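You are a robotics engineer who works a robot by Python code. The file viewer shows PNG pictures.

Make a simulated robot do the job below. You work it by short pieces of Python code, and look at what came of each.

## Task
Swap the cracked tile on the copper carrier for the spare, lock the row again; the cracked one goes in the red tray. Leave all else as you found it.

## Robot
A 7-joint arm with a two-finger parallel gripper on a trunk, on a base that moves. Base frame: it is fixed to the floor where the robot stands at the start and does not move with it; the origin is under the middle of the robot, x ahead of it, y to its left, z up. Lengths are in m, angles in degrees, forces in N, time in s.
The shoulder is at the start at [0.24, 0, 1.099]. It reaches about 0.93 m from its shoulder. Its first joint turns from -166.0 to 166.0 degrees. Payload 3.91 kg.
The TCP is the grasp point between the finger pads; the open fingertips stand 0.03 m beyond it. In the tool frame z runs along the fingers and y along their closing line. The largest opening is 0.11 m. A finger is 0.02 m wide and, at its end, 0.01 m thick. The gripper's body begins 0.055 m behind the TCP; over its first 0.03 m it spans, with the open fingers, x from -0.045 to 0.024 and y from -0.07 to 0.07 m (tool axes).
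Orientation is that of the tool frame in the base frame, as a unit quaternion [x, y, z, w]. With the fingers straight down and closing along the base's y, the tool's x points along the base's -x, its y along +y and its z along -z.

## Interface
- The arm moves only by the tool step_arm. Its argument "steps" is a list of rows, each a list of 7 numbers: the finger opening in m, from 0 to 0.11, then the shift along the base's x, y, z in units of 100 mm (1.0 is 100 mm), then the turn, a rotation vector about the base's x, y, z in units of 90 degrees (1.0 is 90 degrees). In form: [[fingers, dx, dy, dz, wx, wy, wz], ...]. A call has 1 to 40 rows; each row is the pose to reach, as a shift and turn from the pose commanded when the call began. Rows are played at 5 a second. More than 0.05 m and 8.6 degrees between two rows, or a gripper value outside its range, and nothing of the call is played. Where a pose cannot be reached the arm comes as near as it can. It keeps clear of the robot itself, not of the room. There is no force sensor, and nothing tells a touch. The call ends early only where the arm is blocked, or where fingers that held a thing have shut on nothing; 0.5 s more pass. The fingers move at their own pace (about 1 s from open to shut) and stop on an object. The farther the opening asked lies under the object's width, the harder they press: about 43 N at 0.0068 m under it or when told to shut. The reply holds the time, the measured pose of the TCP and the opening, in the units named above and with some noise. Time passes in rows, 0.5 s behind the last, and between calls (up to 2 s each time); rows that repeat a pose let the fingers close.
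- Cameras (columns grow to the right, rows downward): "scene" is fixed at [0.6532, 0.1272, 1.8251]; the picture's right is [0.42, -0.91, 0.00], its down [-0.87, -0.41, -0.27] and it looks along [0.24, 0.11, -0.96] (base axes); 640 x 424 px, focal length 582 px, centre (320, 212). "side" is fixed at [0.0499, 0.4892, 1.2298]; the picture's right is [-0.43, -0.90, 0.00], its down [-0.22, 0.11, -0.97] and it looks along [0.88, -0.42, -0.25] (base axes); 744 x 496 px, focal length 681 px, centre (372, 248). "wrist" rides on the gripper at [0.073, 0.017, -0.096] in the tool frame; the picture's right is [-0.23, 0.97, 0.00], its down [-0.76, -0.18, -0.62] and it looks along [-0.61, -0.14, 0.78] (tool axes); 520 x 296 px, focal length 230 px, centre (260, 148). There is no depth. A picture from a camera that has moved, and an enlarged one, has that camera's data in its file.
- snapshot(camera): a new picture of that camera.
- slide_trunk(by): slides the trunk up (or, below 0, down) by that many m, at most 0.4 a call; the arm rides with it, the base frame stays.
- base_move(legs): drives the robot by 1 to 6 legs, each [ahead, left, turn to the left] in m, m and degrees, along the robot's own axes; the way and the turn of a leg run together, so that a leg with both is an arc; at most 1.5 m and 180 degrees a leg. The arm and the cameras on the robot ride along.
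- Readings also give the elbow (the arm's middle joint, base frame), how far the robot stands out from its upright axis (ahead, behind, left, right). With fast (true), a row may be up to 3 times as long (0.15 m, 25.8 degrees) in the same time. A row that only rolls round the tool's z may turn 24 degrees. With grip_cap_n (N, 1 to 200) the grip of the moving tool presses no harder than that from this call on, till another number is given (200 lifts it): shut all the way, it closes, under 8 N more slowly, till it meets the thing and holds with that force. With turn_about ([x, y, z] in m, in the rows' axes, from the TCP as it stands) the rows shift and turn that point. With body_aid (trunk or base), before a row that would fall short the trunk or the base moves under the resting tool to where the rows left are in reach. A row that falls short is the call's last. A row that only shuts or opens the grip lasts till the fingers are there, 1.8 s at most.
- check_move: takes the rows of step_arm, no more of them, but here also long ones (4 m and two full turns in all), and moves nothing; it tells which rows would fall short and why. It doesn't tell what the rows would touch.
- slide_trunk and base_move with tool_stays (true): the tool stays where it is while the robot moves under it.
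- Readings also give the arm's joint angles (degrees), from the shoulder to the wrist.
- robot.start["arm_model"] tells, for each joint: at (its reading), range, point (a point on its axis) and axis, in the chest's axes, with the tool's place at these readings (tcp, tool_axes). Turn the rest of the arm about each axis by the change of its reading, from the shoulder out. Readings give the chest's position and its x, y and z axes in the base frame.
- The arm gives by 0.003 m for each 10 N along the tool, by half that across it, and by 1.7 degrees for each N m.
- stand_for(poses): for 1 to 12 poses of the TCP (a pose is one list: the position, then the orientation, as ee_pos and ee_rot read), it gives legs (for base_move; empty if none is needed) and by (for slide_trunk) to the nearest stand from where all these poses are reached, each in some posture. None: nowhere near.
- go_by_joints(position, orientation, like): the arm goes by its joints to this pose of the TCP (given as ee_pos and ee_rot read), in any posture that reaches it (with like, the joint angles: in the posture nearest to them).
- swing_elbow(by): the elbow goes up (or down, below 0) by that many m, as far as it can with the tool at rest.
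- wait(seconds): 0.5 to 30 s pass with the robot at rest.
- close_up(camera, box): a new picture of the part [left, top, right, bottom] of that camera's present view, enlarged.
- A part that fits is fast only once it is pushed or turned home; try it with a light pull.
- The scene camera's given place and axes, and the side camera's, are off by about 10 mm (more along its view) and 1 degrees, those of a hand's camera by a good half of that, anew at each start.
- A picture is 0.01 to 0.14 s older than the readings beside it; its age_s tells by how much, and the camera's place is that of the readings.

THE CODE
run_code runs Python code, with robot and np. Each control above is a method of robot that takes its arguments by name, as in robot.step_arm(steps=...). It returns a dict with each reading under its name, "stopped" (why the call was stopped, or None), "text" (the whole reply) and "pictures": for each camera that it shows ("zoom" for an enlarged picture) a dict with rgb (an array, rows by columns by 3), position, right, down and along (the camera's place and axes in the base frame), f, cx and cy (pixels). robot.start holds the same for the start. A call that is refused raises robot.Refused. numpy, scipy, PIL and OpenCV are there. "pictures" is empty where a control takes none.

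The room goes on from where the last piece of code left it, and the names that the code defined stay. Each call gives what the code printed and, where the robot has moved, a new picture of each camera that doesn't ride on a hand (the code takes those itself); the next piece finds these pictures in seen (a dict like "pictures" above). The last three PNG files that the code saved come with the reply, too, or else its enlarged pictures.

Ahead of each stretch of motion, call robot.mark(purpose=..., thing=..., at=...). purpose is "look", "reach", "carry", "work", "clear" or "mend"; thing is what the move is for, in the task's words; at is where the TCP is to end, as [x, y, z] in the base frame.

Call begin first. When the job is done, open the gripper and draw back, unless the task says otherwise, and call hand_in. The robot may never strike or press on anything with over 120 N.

Request:
begin()

```text
The code runs in /workdir/runs/start0.
time: 0.0
ee_pos: [0.619, -0.1732, 1.0808]
ee_rot: [0.0, 1.0, 0.0, 0.0]
finger_gap: 0.1102
joint angles: [85.2, 108.4, -72.6, 112.8, -66.1, 98.0, -147.8]
elbow: [0.3047, -0.335, 1.2204]
trunk travel left (down, up): [-0.614, 0.069]
robot x, y, heading: [-0.0006, -0.006, 0.1]
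stands out: [0.669, 0.34, 0.34, 0.409]
chest position: [0.1397, -0.001, 1.0984]
chest axes: [[1.0, 0.0, 0.0], [0.0, 1.0, 0.0], [0.0, 0.0, 1.0]]
at 0 s; pictures: scene, side
```

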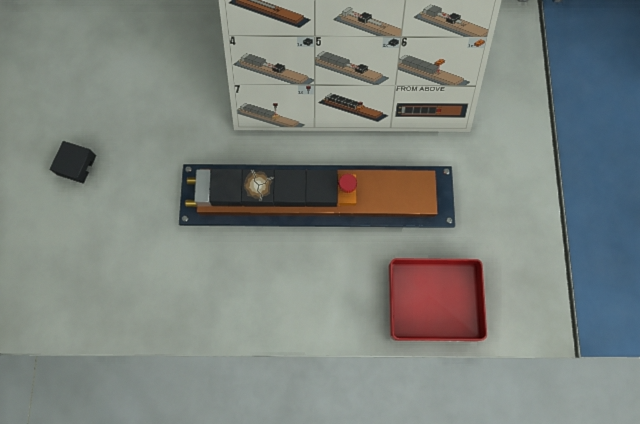

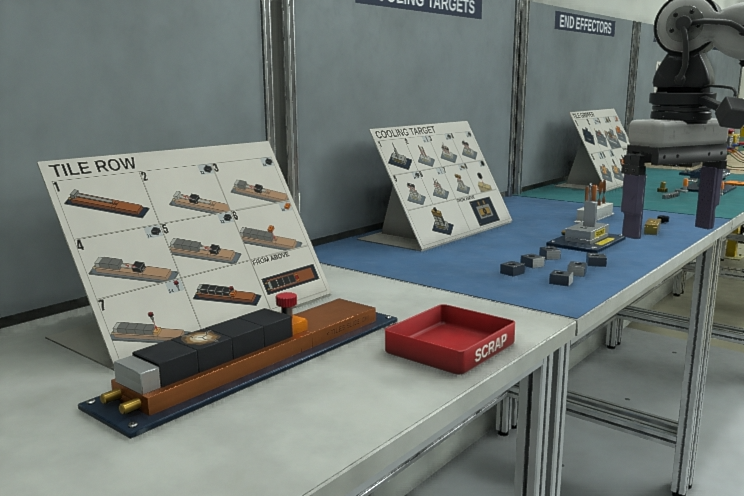

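```python
from PIL import Image
print(robot.start.keys())
print(robot.start['arm_model'])
def save(p,name):
    Image.fromarray(np.asarray(p['rgb']).astype(np.uint8)).save(name)
def cu(cam,box,name):
    r=robot.close_up(camera=cam,box=box)
    p=r['pictures']['zoom']; save(p,name); print(name,p['rgb'].shape, p['f'],p['cx'],p['cy'])
    return p
a=cu('side',[30,135,340,345],'a.png')
b=cu('scene',[210,0,500,140],'b.png')
c=cu('scene',[170,140,380,250],'c.png')
```

```text
dict_keys(['stopped', 'text', 'time', 'ee_pos', 'ee_rot', 'finger_gap', 'joint angles', 'elbow', 'trunk travel left (down, up)', 'robot x, y, heading', 'stands out', 'chest position', 'chest axes', 'pictures', 'arm_model'])
{'at': [85.23, 108.39, -72.55, 112.83, -66.1, 98.03, -147.84], 'range': [[-164.0, 164.0], [-66.0, 124.0], [-147.0, 147.0], [2.0, 147.0], [-164.0, 164.0], [-115.0, 115.0], [-172.0, 172.0]], 'point': [[0.1, 0.0, 0.1], [0.1, 0.0, 0.0], [0.1085, -0.1021, 0.0341], [0.1617, -0.3343, 0.1236], [0.2737, -0.302, 0.1539], [0.479, -0.173, 0.1881], [0.479, -0.173, 0.1181]], 'axis': [[0.0, 0.0, -1.0], [-0.9965, -0.0832, 0.0], [0.0789, -0.9456, 0.3155], [-0.3238, 0.275, 0.9053], [0.8384, 0.5269, 0.1398], [-0.5321, 0.8467, 0.0], [0.0, 0.0001, -1.0]], 'slides': [False, False, False, False, False, False, False], 'tcp': [0.479, -0.173, -0.0169], 'tool_axes': [[-1.0, 0.0002, 0.0], [0.0002, 1.0, 0.0001], [0.0, 0.0001, -1.0]]}
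a.png (496, 744, 3) 1609.3 813.7 266.9
b.png (424, 640, 3) 1285.4 242.8 467.9
c.png (424, 640, 3) 1775.1 457.1 263.8
at 0 s; pictures: a.png, b.png, c.png
```

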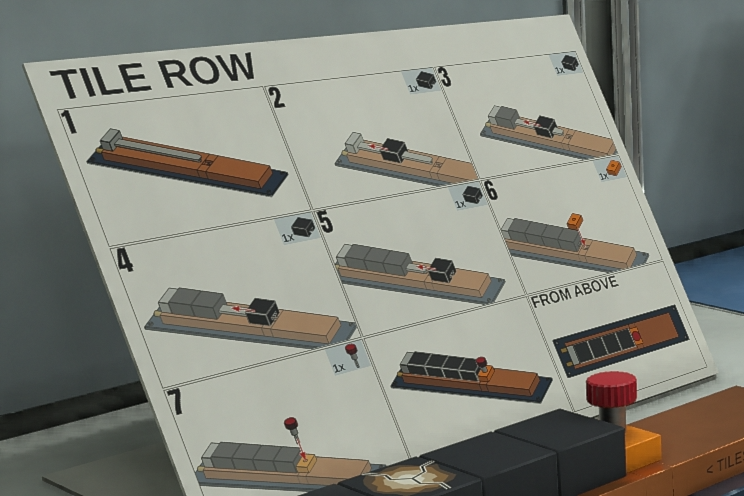

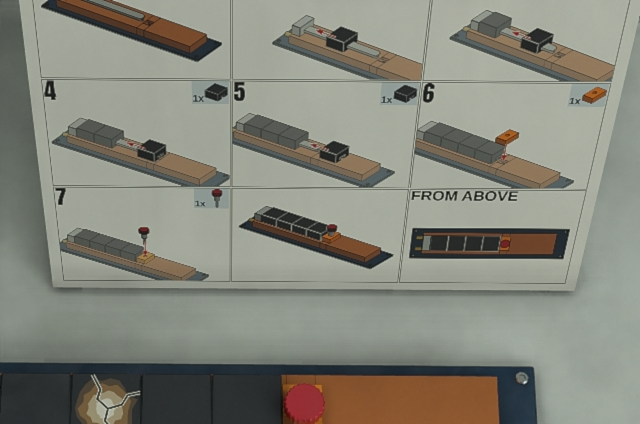

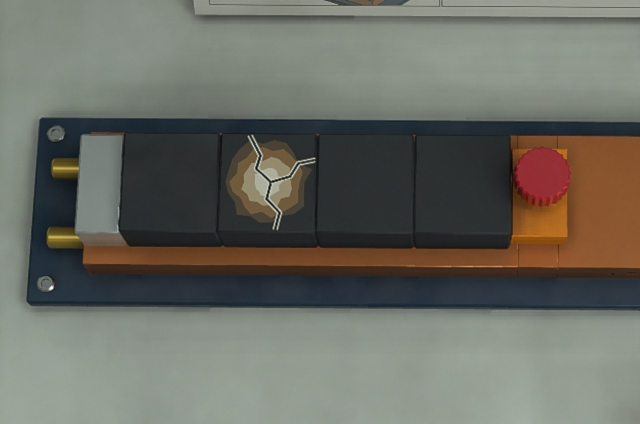

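```python
a=cu('side',[55,175,175,235],'a.png')
b=cu('side',[150,155,290,225],'b.png')
c=cu('side',[160,195,300,275],'c.png')
```

```text
a.png (496, 744, 3) 4224.5 1965.4 514.6
b.png (496, 744, 3) 3621.0 1179.8 556.2
c.png (496, 744, 3) 3621.0 1126.6 317.1
at 0 s; pictures: a.png, b.png, c.png
```

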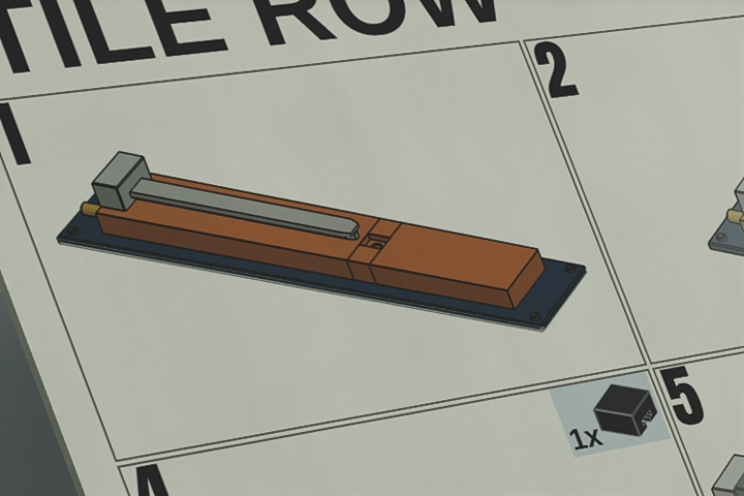

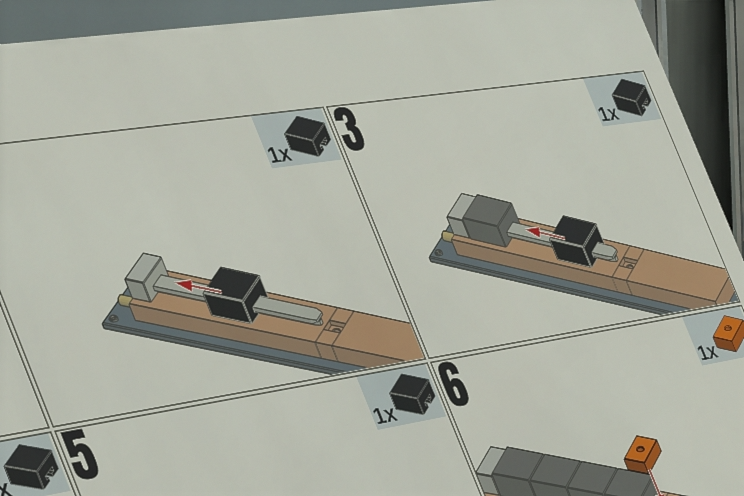

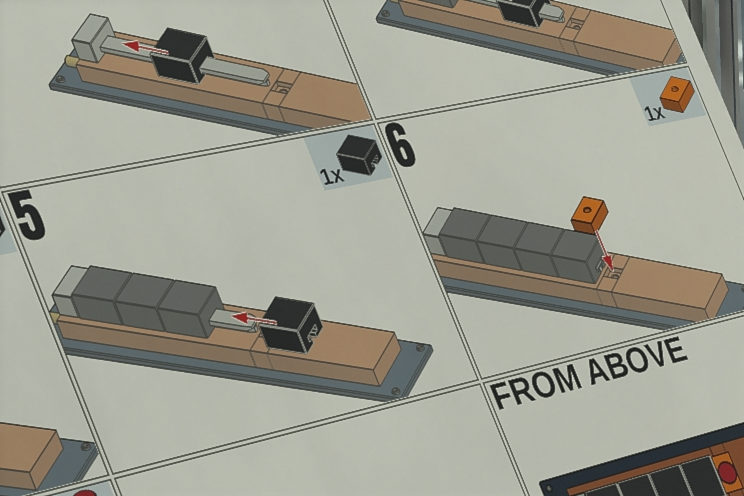

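```python
a=cu('side',[250,280,380,360],'a.png')
b=cu('scene',[30,130,125,195],'b.png')
c=cu('side',[70,320,250,440],'c.png')
```

```text
a.png (496, 744, 3) 3899.6 698.2 -164.1
b.png (424, 640, 3) 3799.5 1901.8 534.9
c.png (496, 744, 3) 2816.3 1248.3 -297.6
at 0 s; pictures: a.png, b.png, c.png
```

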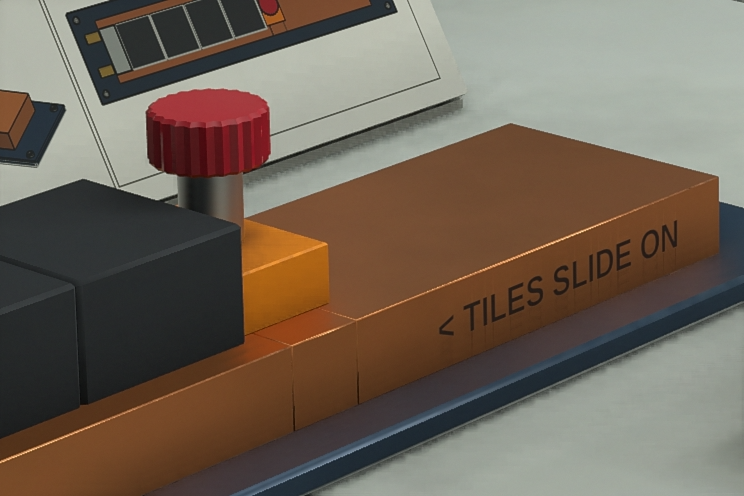

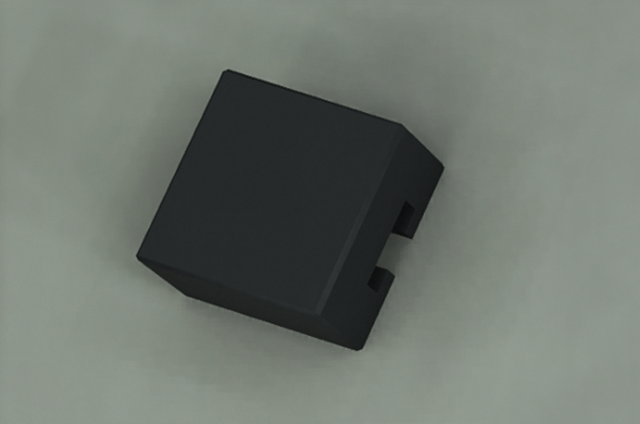

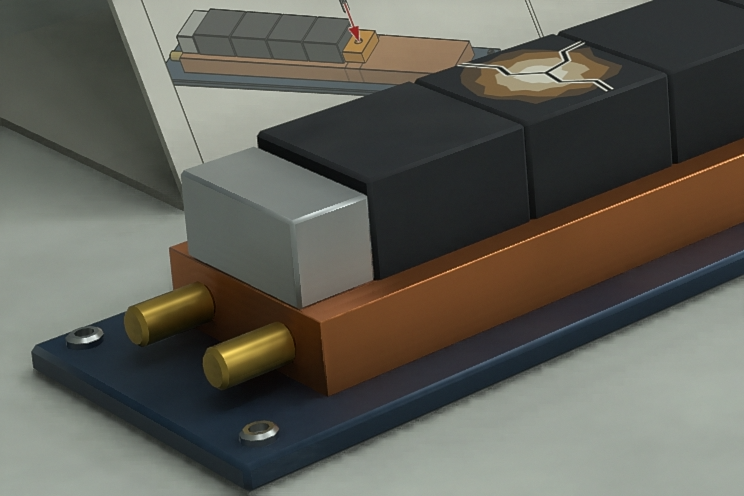

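```python
a=cu('scene',[395,30,495,90],'a.png')
b=cu('scene',[228,80,320,135],'b.png')
c=cu('scene',[315,0,415,50],'c.png')
```

```text
a.png (424, 640, 3) 3727.8 -480.0 1184.8
b.png (424, 640, 3) 4051.9 640.0 939.0
c.png (424, 640, 3) 3727.8 32.0 1356.8
at 0 s; pictures: a.png, b.png, c.png
```

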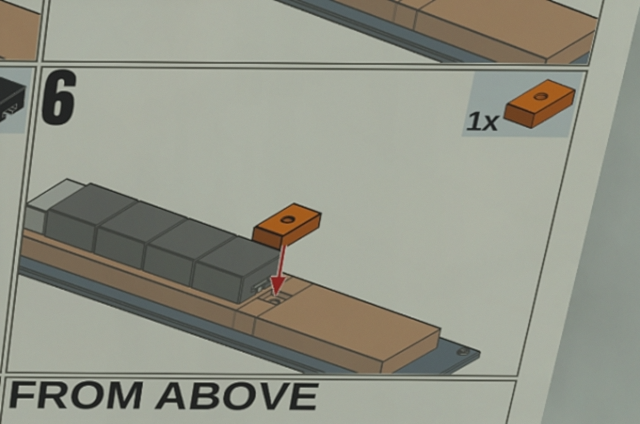

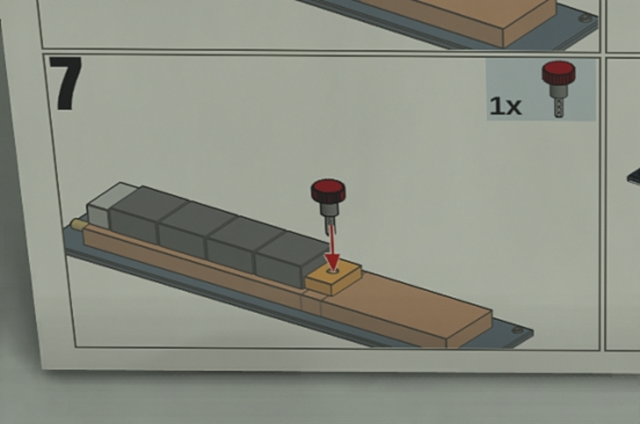

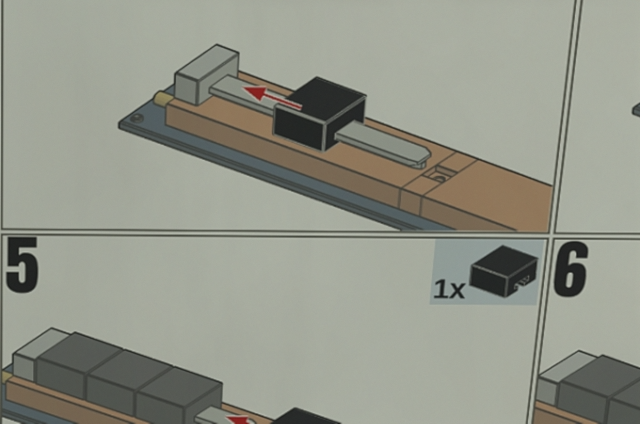

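```python
def cu2(cam,box,name,crop=None,k=3):
    r=robot.close_up(camera=cam,box=box)
    p=r['pictures']['zoom']; save(p,name); print(name,p['rgb'].shape, p['f'],p['cx'],p['cy'])
    return p
a=cu('scene',[296,82,320,98],'a.png')
b=cu('scene',[260,100,292,122],'b.png')
c=cu('side',[160,274,190,296],'c.png')
```

```text
a.png (424, 640, 3) 9319.4 512.0 2164.0
b.png (424, 640, 3) 9319.4 1024.0 1828.0
c.png (496, 744, 3) 10902.0 3524.0 -344.0
at 0 s; pictures: a.png, b.png, c.png
```

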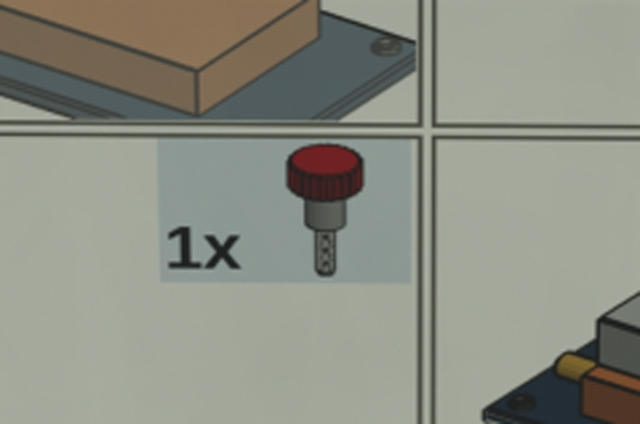

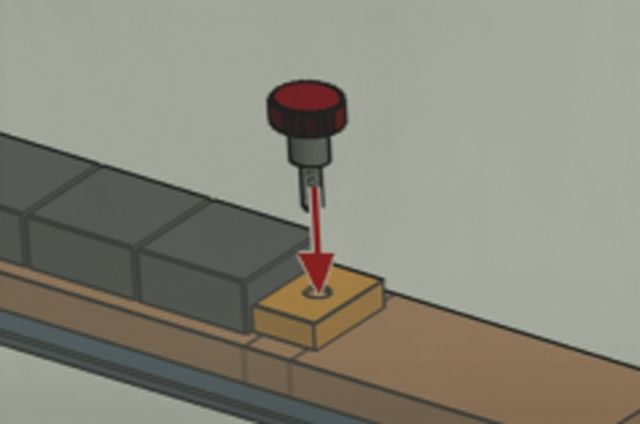

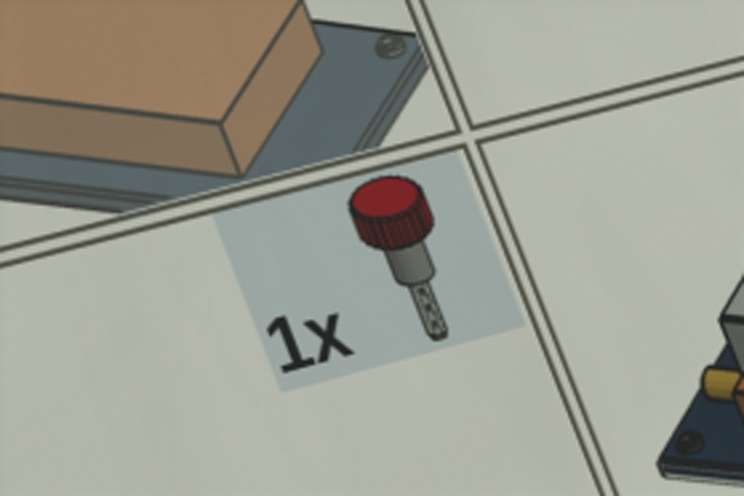

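```python
a=cu('side',[100,198,130,218],'a.png')
b=cu('side',[125,305,185,345],'b.png')
r=robot.snapshot(camera='wrist'); p=r['pictures']['wrist']; save(p,'c.png'); print({k:v for k,v in p.items() if k!='rgb'})
for k in ['scene','side']:
    print({kk:v for kk,v in robot.start['pictures'][k].items() if kk!='rgb'})
```

```text
a.png (496, 744, 3) 10902.0 4484.0 888.0
b.png (496, 744, 3) 8449.0 3062.8 -706.8
{'position': array([ 0.5465, -0.1556,  1.177 ]), 'right': array([ 0.2269,  0.9739, -0.0014]), 'down': array([ 0.7619, -0.1766,  0.6231]), 'along': array([ 0.6066, -0.1424, -0.782 ]), 'f': 230.0, 'cx': 260.0, 'cy': 148.0, 'age_s': 0.122}
{'position': array([0.6532, 0.1272, 1.8251]), 'right': array([ 0.4206, -0.9073,  0.    ]), 'down': array([-0.8744, -0.4053, -0.2667]), 'along': array([ 0.242 ,  0.1122, -0.9638]), 'f': 582.5, 'cx': 320.0, 'cy': 212.0, 'age_s': 0.114}
{'position': array([0.0499, 0.4892, 1.2298]), 'right': array([-0.4298, -0.9029,  0.    ]), 'down': array([-0.2217,  0.1055, -0.9694]), 'along': array([ 0.8753, -0.4166, -0.2455]), 'f': 681.4, 'cx': 372.0, 'cy': 248.0, 'age_s': 0.121}
at 0 s; pictures: a.png, b.png, c.png
```

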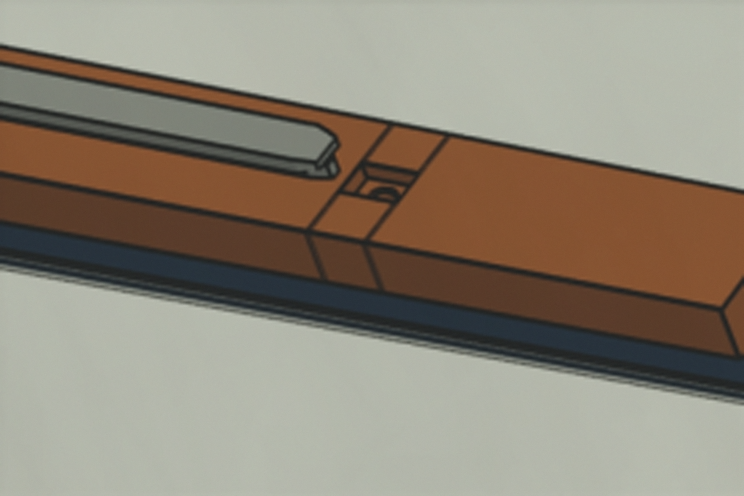

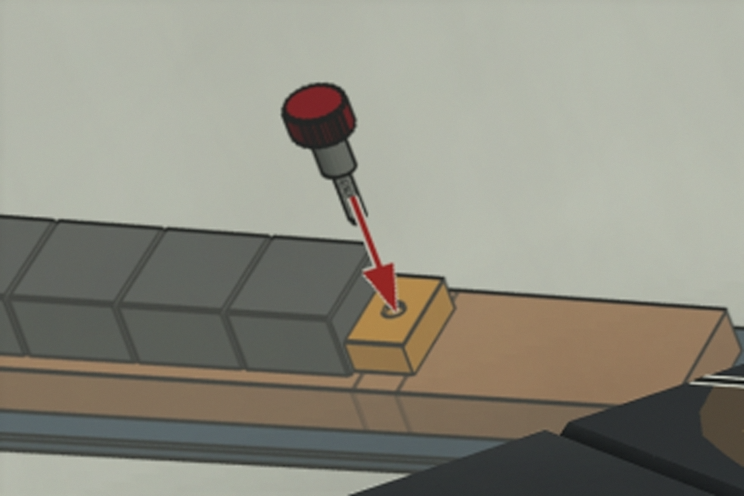

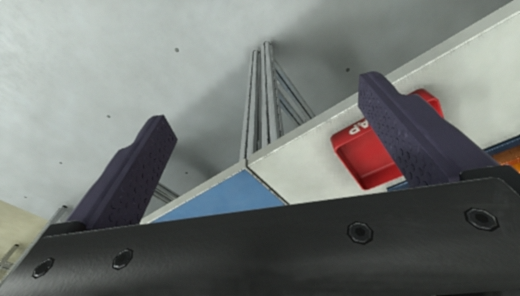

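```python
Z={}
Z['s1']=cu('scene',[172,155,282,235],'a.png')
Z['s2']=cu('scene',[270,155,380,235],'b.png')
Z['s3']=cu('scene',[360,155,470,235],'c.png')
```

```text
a.png (424, 640, 3) 3087.1 812.9 302.1
b.png (424, 640, 3) 3087.1 293.5 302.1
c.png (424, 640, 3) 3087.1 -183.5 302.1
at 0 s; pictures: a.png, b.png, c.png
```

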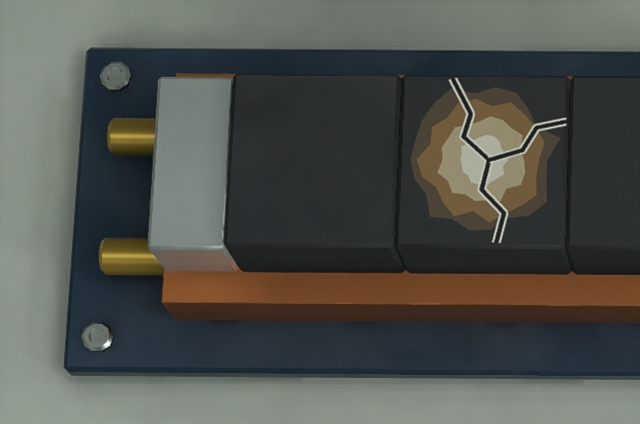

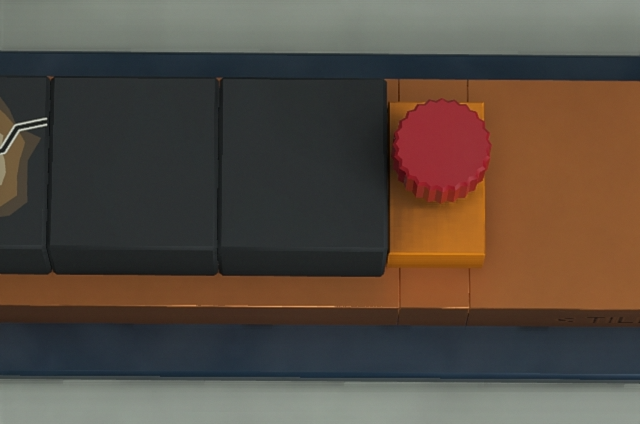

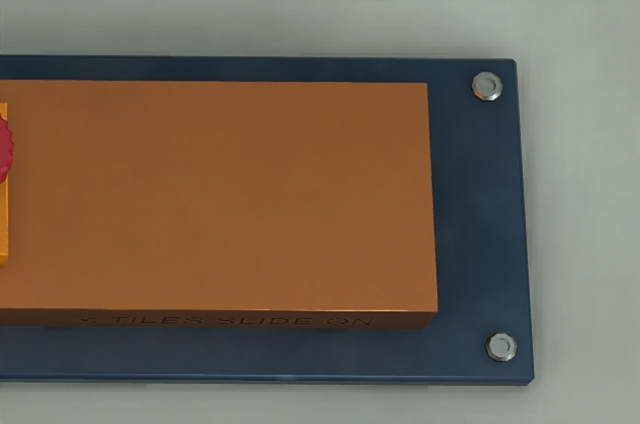

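```python
Z['d1']=cu('side',[70,340,220,440],'a.png')
Z['d2']=cu('side',[190,285,340,385],'b.png')
Z['d3']=cu('side',[320,280,530,380],'c.png')
```

```text
a.png (496, 744, 3) 3379.6 1497.9 -456.3
b.png (496, 744, 3) 3379.6 902.7 -183.5
c.png (496, 744, 3) 2414.0 184.2 -42.5
at 0 s; pictures: a.png, b.png, c.png
```

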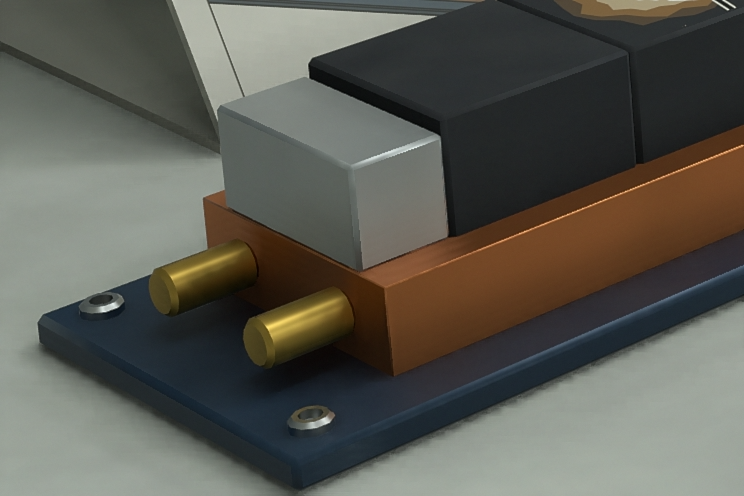

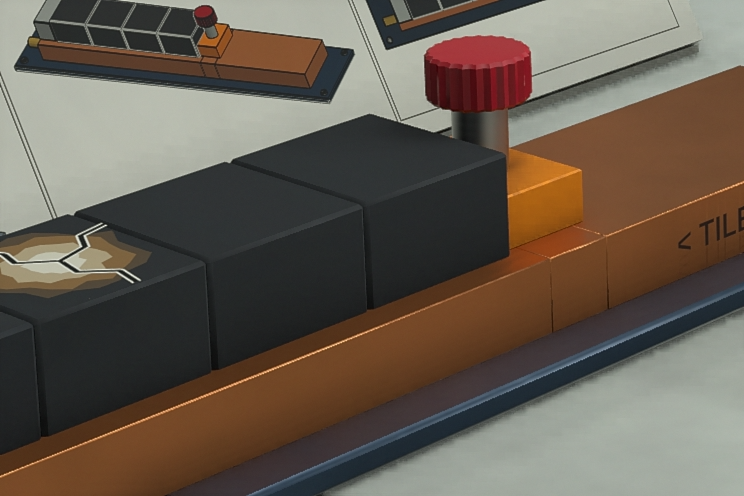

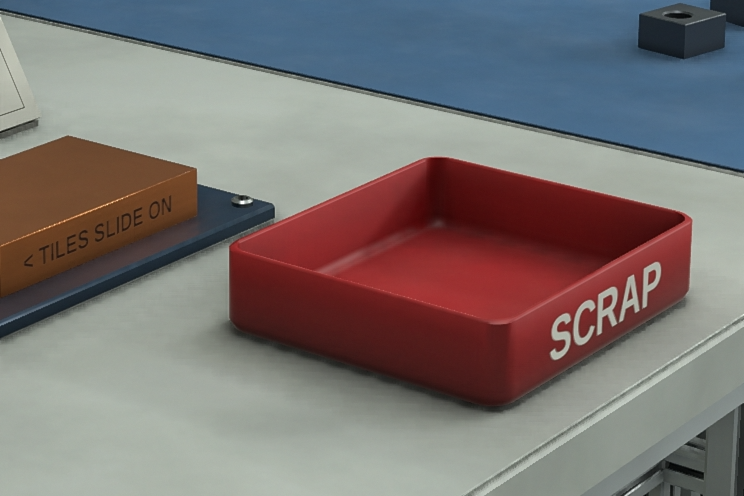

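```python
np.set_printoptions(precision=4,suppress=True,linewidth=160)
def ray(p,u,v):
    d=np.array(p['along'])+np.array(p['right'])*(u-p['cx'])/p['f']+np.array(p['down'])*(v-p['cy'])/p['f']
    return np.array(p['position'],float),d/np.linalg.norm(d)
def tri(*obs):
    A=np.zeros((3,3));b=np.zeros(3)
    rs=[ray(*o) for o in obs]
    for o,d in rs:
        M=np.eye(3)-np.outer(d,d);A+=M;b+=M@o
    x=np.linalg.solve(A,b)
    return x,[np.linalg.norm(np.cross(x-o,d)) for o,d in rs]
def onz(p,u,v,z):
    o,d=ray(p,u,v);return o+d*(z-o[2])/d[2]
def proj(p,X):
    X=np.asarray(X,float)-np.array(p['position'])
    zz=X@np.array(p['along'])
    return np.stack([p['cx']+p['f']*(X@np.array(p['right']))/zz,p['cy']+p['f']*(X@np.array(p['down']))/zz],-1)
corr={
'boltLF':(('s1',96.5,336),('d1',311,415)),
'boltLB':(('s1',115,75),('d1',101.5,300)),
'boltRF':(('s3',501.5,346),('d3',241.5,198.5)),
'cuLF':(('s1',162,302),('d1',386,288)),
'cuLB':(('s1',176.5,73.5),('d1',203.5,198)),
'cuRF':(('s3',437.5,311),('d3',197,168)),
'cuRB':(('s3',427,83.5),('d3',68,135.5)),
'seam1F':(('s2',399,307),('d2',551,259)),
'seam2F':(('s2',469.5,308),('d2',607,235)),
'keyRF':(('s2',485.5,254),('d2',582,169)),
'knob':(('s2',442,147),('d2',478,51)),
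'crack':(('s1',488.5,159.5),('d2',61,261.5)),
't4RF':(('s2',386,249),('d2',505,154)),
't34F':(('s2',218,248),('d2',363,205)),
't23F':(('s2',48,246),('d2',205,263)),
't34Fb':(('s2',219,274),('d2',368,309)),
'stopLF':(('s1',149,247),('d1',353,168)),
}
P={}
for k,(a_,b_) in corr.items():
    x,e=tri((Z[a_[0]],a_[1],a_[2]),(Z[b_[0]],b_[1],b_[2]));P[k]=x;print(k,x,np.round(e[0]*2,4))
```

```text
boltLF [0.7866 0.44   0.856 ] 0.0123
boltLB [0.8687 0.478  0.855 ] 0.0112
boltRF [0.9736 0.0272 0.8562] 0.0115
cuLF [0.8025 0.42   0.8756] 0.0122
cuLB [0.8731 0.4528 0.8747] 0.0113
cuRF [0.9692 0.0518 0.8759] 0.0117
cuRB [1.0401 0.0837 0.8745] 0.0107
seam1F [0.9014 0.2007 0.876 ] 0.0127
seam2F [0.9104 0.1803 0.8766] 0.0124
keyRF [0.9245 0.1821 0.8923] 0.0119
knob [0.9403 0.2064 0.9268] 0.0105
crack [0.881  0.3398 0.9068] 0.0117
t4RF [0.9091 0.21   0.9063] 0.0114
t34F [0.8876 0.2575 0.9062] 0.0112
t23F [0.8664 0.3057 0.9056] 0.011
t34Fb [0.8875 0.2576 0.8764] 0.0118
stopLF [0.8123 0.4238 0.9021] 0.012
at 0 s; pictures: none, as the robot has not moved
```

```python
import time, cv2
from scipy.spatial.transform import Rotation as Rot
SZ={'wrist':(520,296),'side':(744,496),'scene':(640,424)}
def mosaic(cam,k=4):
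    W,H=SZ[cam]
    r0=robot.snapshot(camera=cam); p0=r0['pictures'][cam]
    out=np.zeros((H*k,W*k,3),np.uint8); poss=[];R=[];rd=[]
    for i in range(k):
        for j in range(k):
            r=robot.close_up(camera=cam,box=[j*W/k,i*H/k,(j+1)*W/k,(i+1)*H/k]);p=r['pictures']['zoom']
            assert abs(p['cx']-(p0['cx']*k-j*W))<0.6 and abs(p['cy']-(p0['cy']*k-i*H))<0.6,(p['cx'],p['cy'],p['f'],p['rgb'].shape)
            out[i*H:(i+1)*H,j*W:(j+1)*W]=p['rgb']
            poss.append(p['position']);R.append([p['right'],p['down'],p['along']])
            if 'ee_pos' in r: rd.append(list(r['ee_pos'])+list(r['ee_rot']))
    R=np.mean(R,0)
    return dict(rgb=out,position=np.mean(poss,0),right=R[0],down=R[1],along=R[2],f=p0['f']*k,cx=p0['cx']*k,cy=p0['cy']*k,cam=cam,rd=np.array(rd),pstd=np.std(poss,0))
t=time.time()
M={}
M['w0']=mosaic('wrist');print(time.time()-t, M['w0']['pstd'],M['w0']['rd'][:4])
M['d0']=mosaic('side');M['s0']=mosaic('scene');print(time.time()-t)
r=robot.snapshot(camera='wrist');print(r['text'])
O=P['cuLF'].copy();U=P['cuRF']-P['cuLF'];U[2]=0;U/=np.linalg.norm(U);V=np.cross([0,0,1],U)
def uv(x): return np.array([(x-O)@U,(x-O)@V,x[2]])
for k in P: print(k,uv(P[k]))
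sc=robot.start['pictures']['scene']
for n,(a_,b_,z) in dict(edgeL=(10,355,.845),edgeR=(570,357,.845),spare=(70.5,159.5,.875),tray=(437,299,.88),cardL=(233,131,.85),cardR=(470,132,.85)).items():
    x=onz(sc,a_,b_,z);print(n,x,uv(x))
```

```text
7.5247814655303955 [0. 0. 0.] []
29.501956462860107
taken
boltLF [-0.0247 -0.0062  0.856 ]
boltLB [-0.0255  0.0843  0.855 ]
boltRF [ 0.4285 -0.0061  0.8562]
cuLF [0.     0.     0.8756]
cuLB [-0.0007  0.0779  0.8747]
cuRF [0.4043 0.     0.8759]
cuRB [0.4044 0.0777 0.8745]
seam1F [ 0.2407 -0.0004  0.876 ]
seam2F [ 0.2629 -0.0006  0.8766]
keyRF [0.2671 0.013  0.8923]
knob [0.2515 0.0375 0.9268]
crack [0.1055 0.0385 0.9068]
t4RF [0.2353 0.0105 0.9063]
t34F [0.1832 0.0105 0.9062]
t23F [0.1305 0.0111 0.9056]
t34Fb [0.183  0.0104 0.8764]
stopLF [0.0006 0.0106 0.9021]
edgeL [0.4661 0.5991 0.845 ] [-0.3019 -0.2325  0.845 ]
edgeR [ 0.8481 -0.2325  0.845 ] [ 0.6132 -0.2276  0.845 ]
spare [0.7954 0.6705 0.875 ] [-0.231   0.0969  0.875 ]
tray [0.8377 0.0042 0.88  ] [ 0.3933 -0.1395  0.88  ]
cardL [0.9697 0.4471 0.85  ] [0.0443 0.1635 0.85  ]
cardR [1.1479 0.058  0.85  ] [0.4723 0.1653 0.85  ]
at 0 s; pictures: 074_zoom.png, 075_zoom.png, 076_zoom.png
```

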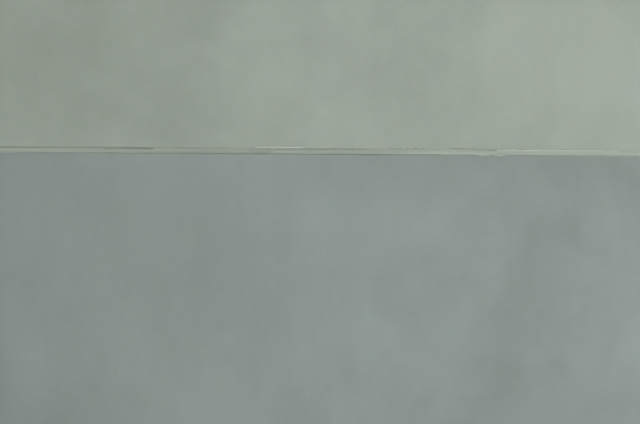

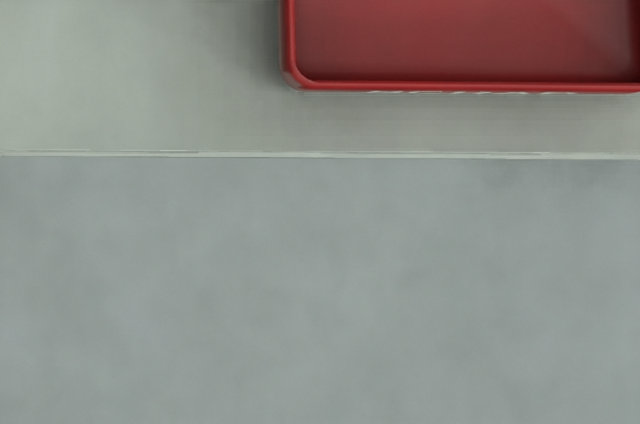

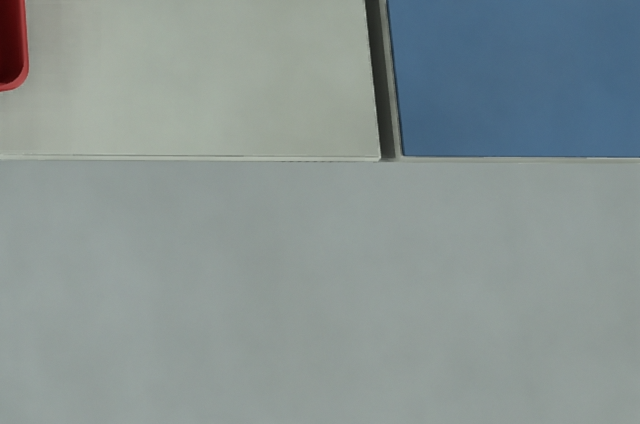

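```python
def crop(m,box,name=None,k=1):
    l,t,r_,b=box
    im=m['rgb'][t:b,l:r_]
    if k!=1: im=cv2.resize(im,None,fx=k,fy=k,interpolation=cv2.INTER_CUBIC)
    q=dict(m);q.update(rgb=im,f=m['f']*k,cx=(m['cx']-l)*k,cy=(m['cy']-t)*k)
    if name: save(q,name)
    return q
g=crop(M['d0'],[2400,300,2976,1000],'a.png',1.5)
save(crop(M['w0'],[0,0,2080,1184],k=0.6),'b.png')
def W(u,v,z): 
    x=O+u*U+v*V;x[2]=z;return x
def Rdown(yaw): return Rot.from_euler('z',yaw,degrees=True)*Rot.from_quat([0,1,0,0])
yawU=np.degrees(np.arctan2(U[1],U[0]));print(yawU)
q=Rdown(yawU).as_quat()
poses=[list(W(*a_))+list(q) for a_ in [(0.25,.039,.94),(0.25,.039,1.05),(0.1,.039,.91),(.38,.039,.91),(.39,-.14,.89),(.2,-.1,.88)]]+[list(W(-.231,.097,.88))+list(Rdown(yawU-19).as_quat())]
print(robot.stand_for(poses=poses))
```

```text
-65.63442389679288
{'stopped': None, 'text': 'legs: [[0.225, 0.225, 0.0]]\nby: 0.0', 'legs': [[0.225, 0.225, 0.0]], 'by': 0.0, 'pictures': {}}
at 0 s; pictures: scene, side, a.png, b.png
```

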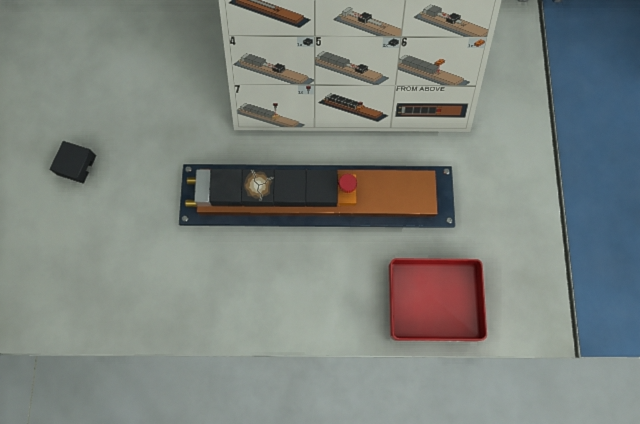

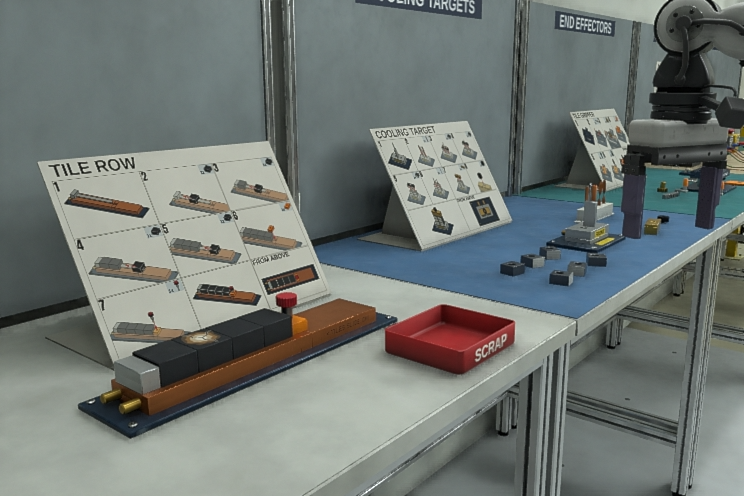

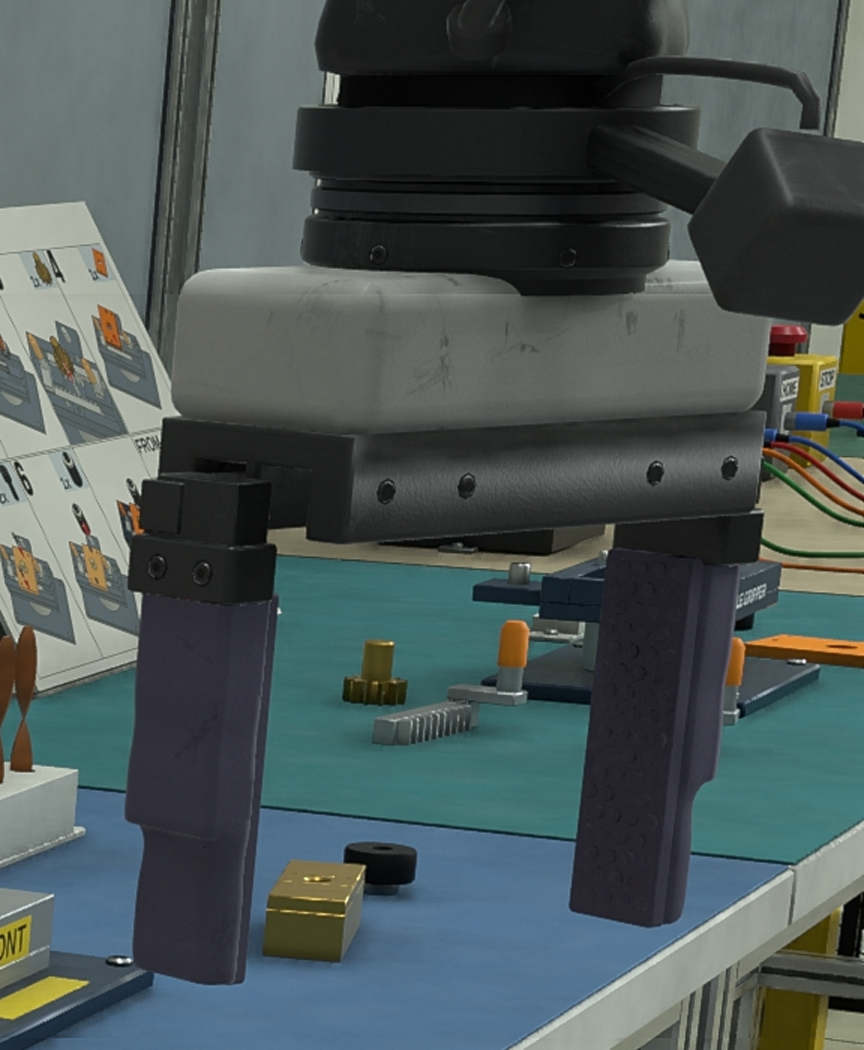

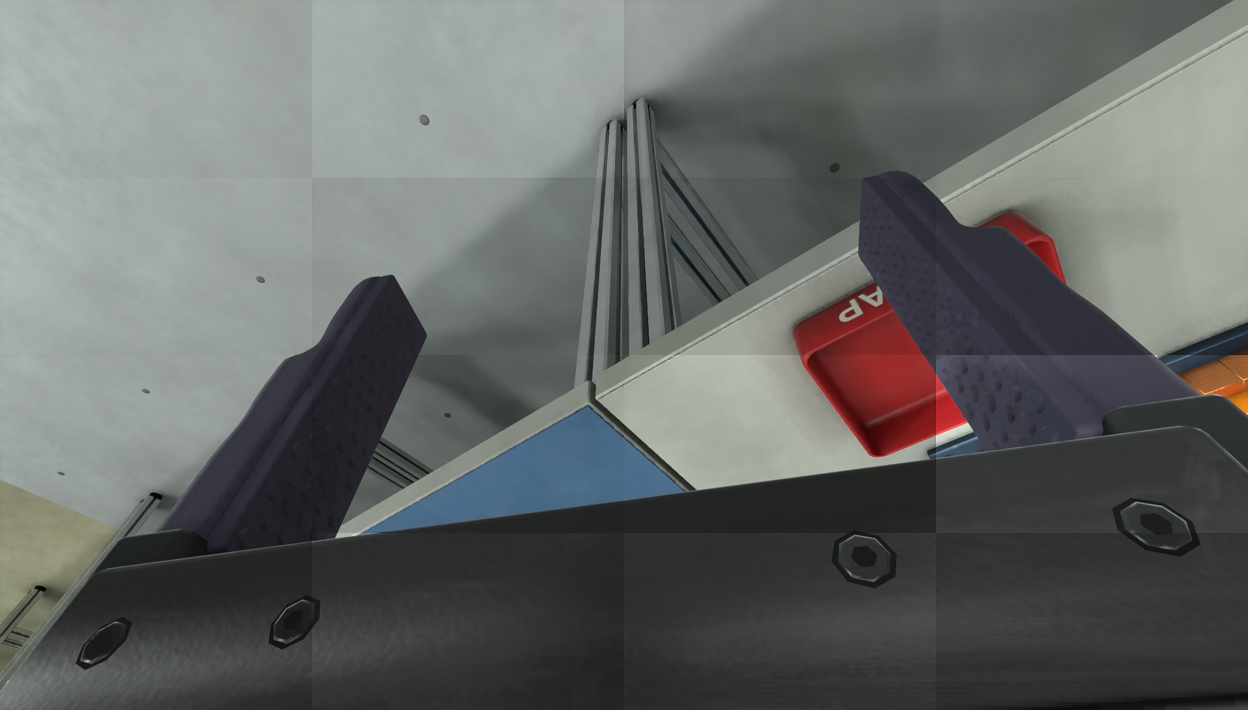

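```python
LOG=[]
def show(r):
    global last
    last=r;LOG.append({k:v for k,v in r.items() if k!='pictures'})
    R=Rot.from_quat(r['ee_rot']);e=(R*Rot.from_quat([0,1,0,0]).inv()).as_euler('ZYX',degrees=True)
    print('t',r['time'],'stopped',r['stopped'],'pos',r['ee_pos'],'uv',uv(np.array(r['ee_pos'])),'ypr',e.round(2),'gap',r['finger_gap'],'q',r['joint angles'])
robot.mark(purpose='reach',thing="red knob of the row's lock",at=[float(x) for x in W(.2515,.038,.945)])
r=robot.base_move(legs=[[0.23,0,24.4]]);show(r);print(r['text'])
```

```text
t 2.1 stopped None pos [0.8607, 0.1438, 1.0815] uv [ 0.2756 -0.0609  1.0815] ypr [24.24  0.    0.  ] gap 0.1102 q [85.2, 108.4, -72.6, 112.8, -66.1, 98.0, -147.8]
time: 2.1
ee_pos: [0.8607, 0.1438, 1.0815]
ee_rot: [-0.21, 0.978, 0.0, 0.0]
finger_gap: 0.1102
joint angles: [85.2, 108.4, -72.6, 112.8, -66.1, 98.0, -147.8]
elbow: [0.6383, -0.1336, 1.2237]
trunk travel left (down, up): [-0.614, 0.069]
robot x, y, heading: [0.226, 0.0497, 24.3]
stands out: [0.669, 0.34, 0.34, 0.409]
chest position: [0.3523, 0.1056, 1.1003]
chest axes: [[0.9119, 0.4104, -0.0003], [-0.4104, 0.9119, 0.0001], [0.0003, 0.0001, 1.0]]
at 2 s; pictures: scene, side
```

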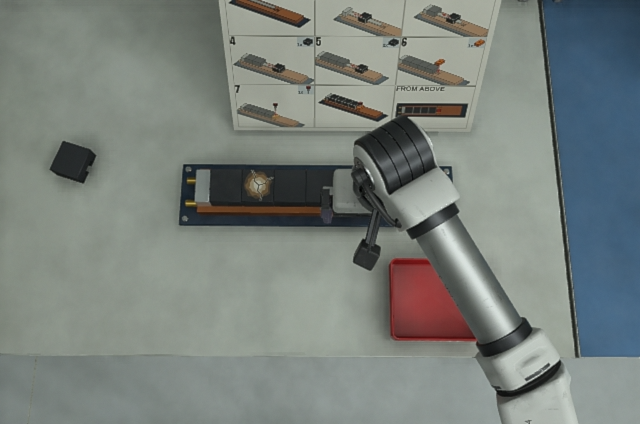

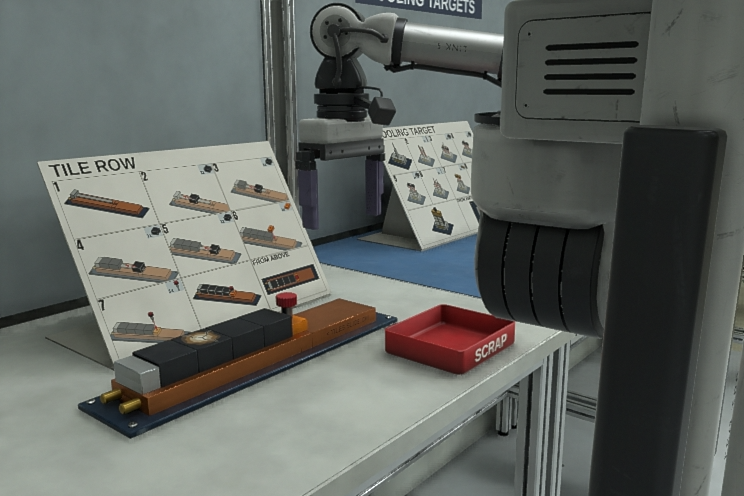

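```python
M['w1']=mosaic('wrist');M['w1']['r']=LOG[-1];M['w0']['r']={k:v for k,v in robot.start.items() if k!='pictures'}
Z['g1']=cu('side',[260,125,425,235],'a.png')
save(crop(M['w1'],[0,0,2080,1184],k=0.75),'b.png')
```

```text
a.png (496, 744, 3) 3072.4 505.0 554.6
at 2 s; pictures: a.png, b.png
```

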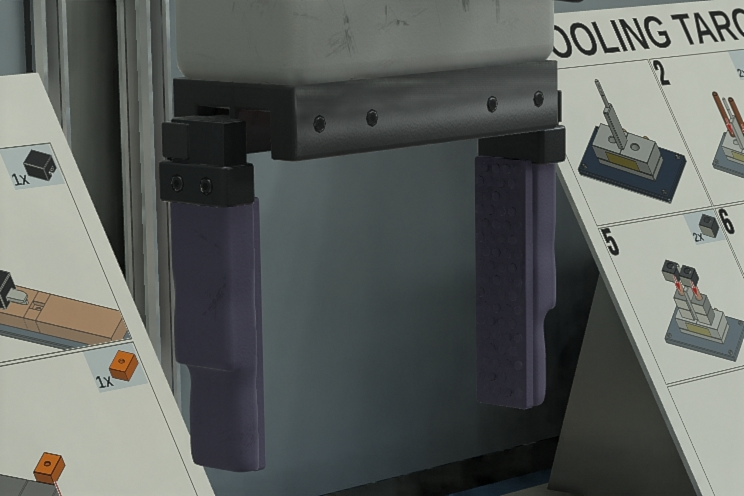

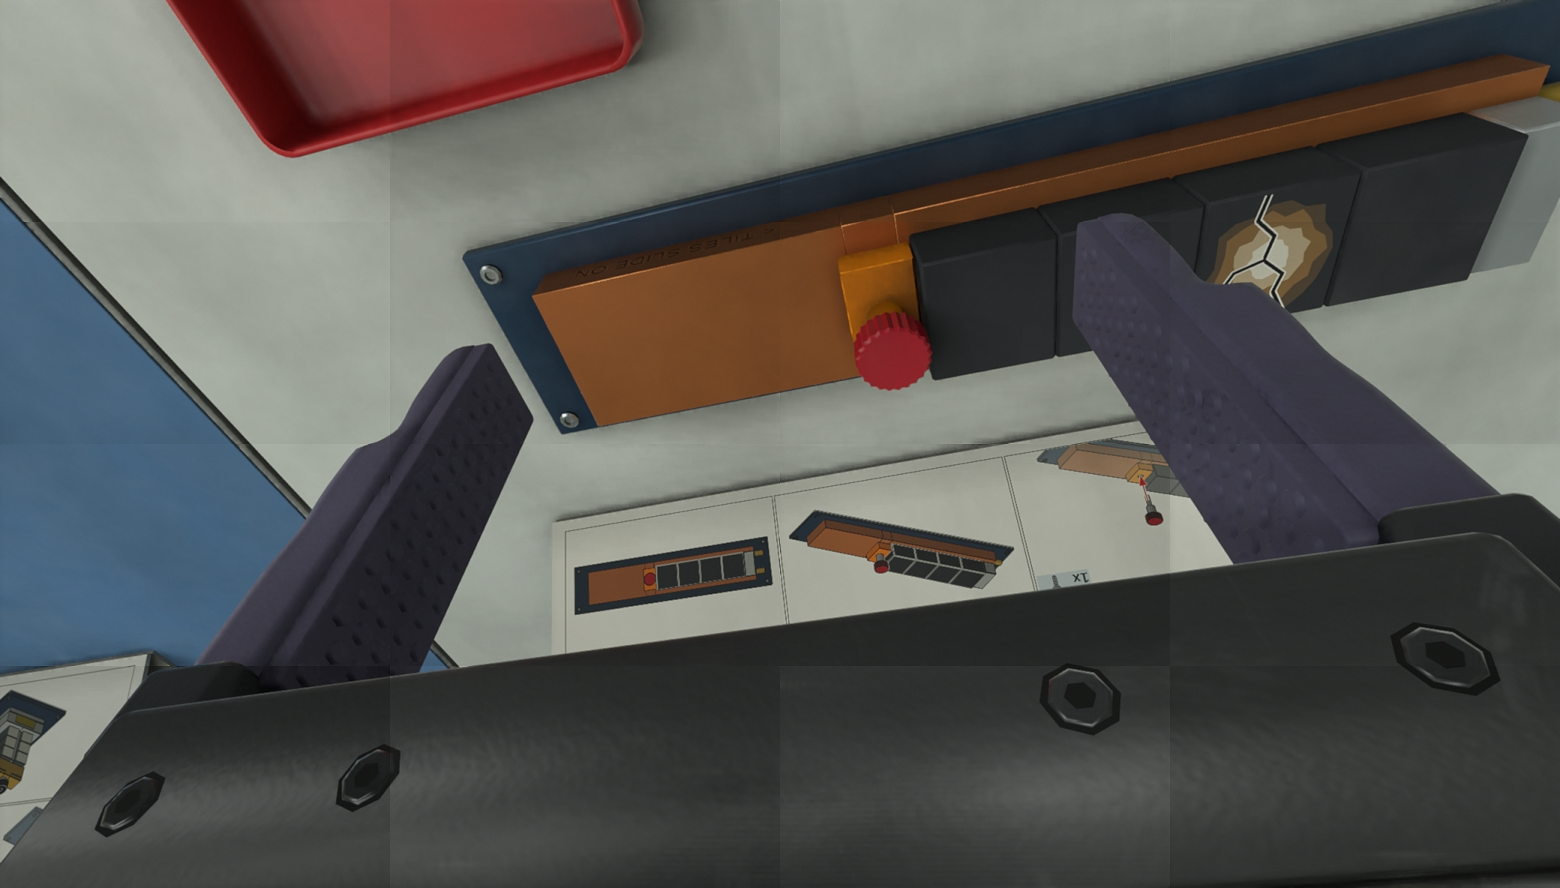

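```python
class C: pass
C.p=np.array(last['ee_pos'],float);C.R=Rdown(24.24);C.g=0.11
OFF=[]
def rows_from(poses):
    rows=[]
    for p,R,g in poses:
        rv=(R*C.R.inv()).as_rotvec(degrees=True)/90
        rows.append([float(g)]+[float(x) for x in (p-C.p)*10]+[float(x) for x in rv])
    return rows
def play(poses,**kw):
    r=robot.step_arm(steps=rows_from(poses),**kw)
    C.p,C.R,C.g=np.array(poses[-1][0],float),poses[-1][1],poses[-1][2]
    show(r);d=np.array(r['ee_pos'])-C.p;LOG[-1]['cmd']=(C.p.copy(),C.R)
    print('   meas-cmd mm (u,v,z)',(np.array([d@U,d@V,d[2]])*1000).round(1))
    if r['stopped']: print(r['text'])
    return r
def seg(a,b,n,ease=True):
    out=[];rv=(b[1]*a[1].inv()).as_rotvec()
    for i in range(1,n+1):
        s=i/n
        if ease: s=0.5*s+0.5*(3*s*s-2*s**3)
        out.append((a[0]+(np.array(b[0])-a[0])*s,Rot.from_rotvec(rv*s)*a[1],a[2]+(b[2]-a[2])*s))
    return out
def cur(): return (C.p.copy(),C.R,C.g)
def line(p=None,R=None,g=None,step=0.03,ang=6.5,start=None,n=None):
    a=start or cur()
    b=(a[0] if p is None else np.array(p,float),a[1] if R is None else R,a[2] if g is None else g)
    if n is None: n=int(max(1,np.ceil(np.linalg.norm(b[0]-a[0])/step),np.ceil(np.degrees((b[1]*a[1].inv()).magnitude())/ang)))
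    return seg(a,b,n)
ps=line(W(.2515,.038,1.01),Rdown(yawU),0.08)
print(robot.check_move(steps=rows_from(ps))['text'])
r=play(ps)
def wshot(name,file='w.png',k=0.75):
    M[name]=mosaic('wrist');M[name]['r']=LOG[-1]
    if file: save(crop(M[name],[0,0,2080,1184],k=k),file)
wshot('w2')
Z['g2']=cu('side',[205,175,370,285],'a.png')
```

```text
every row is in reach
t 5.5 stopped None pos [0.941, 0.2084, 1.0102] uv [0.2499 0.0389 1.0102] ypr [-65.66   0.19  -0.12] gap 0.0802 q [69.4, 108.3, -88.0, 100.6, -71.4, 88.6, -58.8]
   meas-cmd mm (u,v,z) [-1.6  0.9  0.2]
a.png (496, 744, 3) 3072.4 753.0 329.2
at 5 s; pictures: scene, side, w.png, a.png
```

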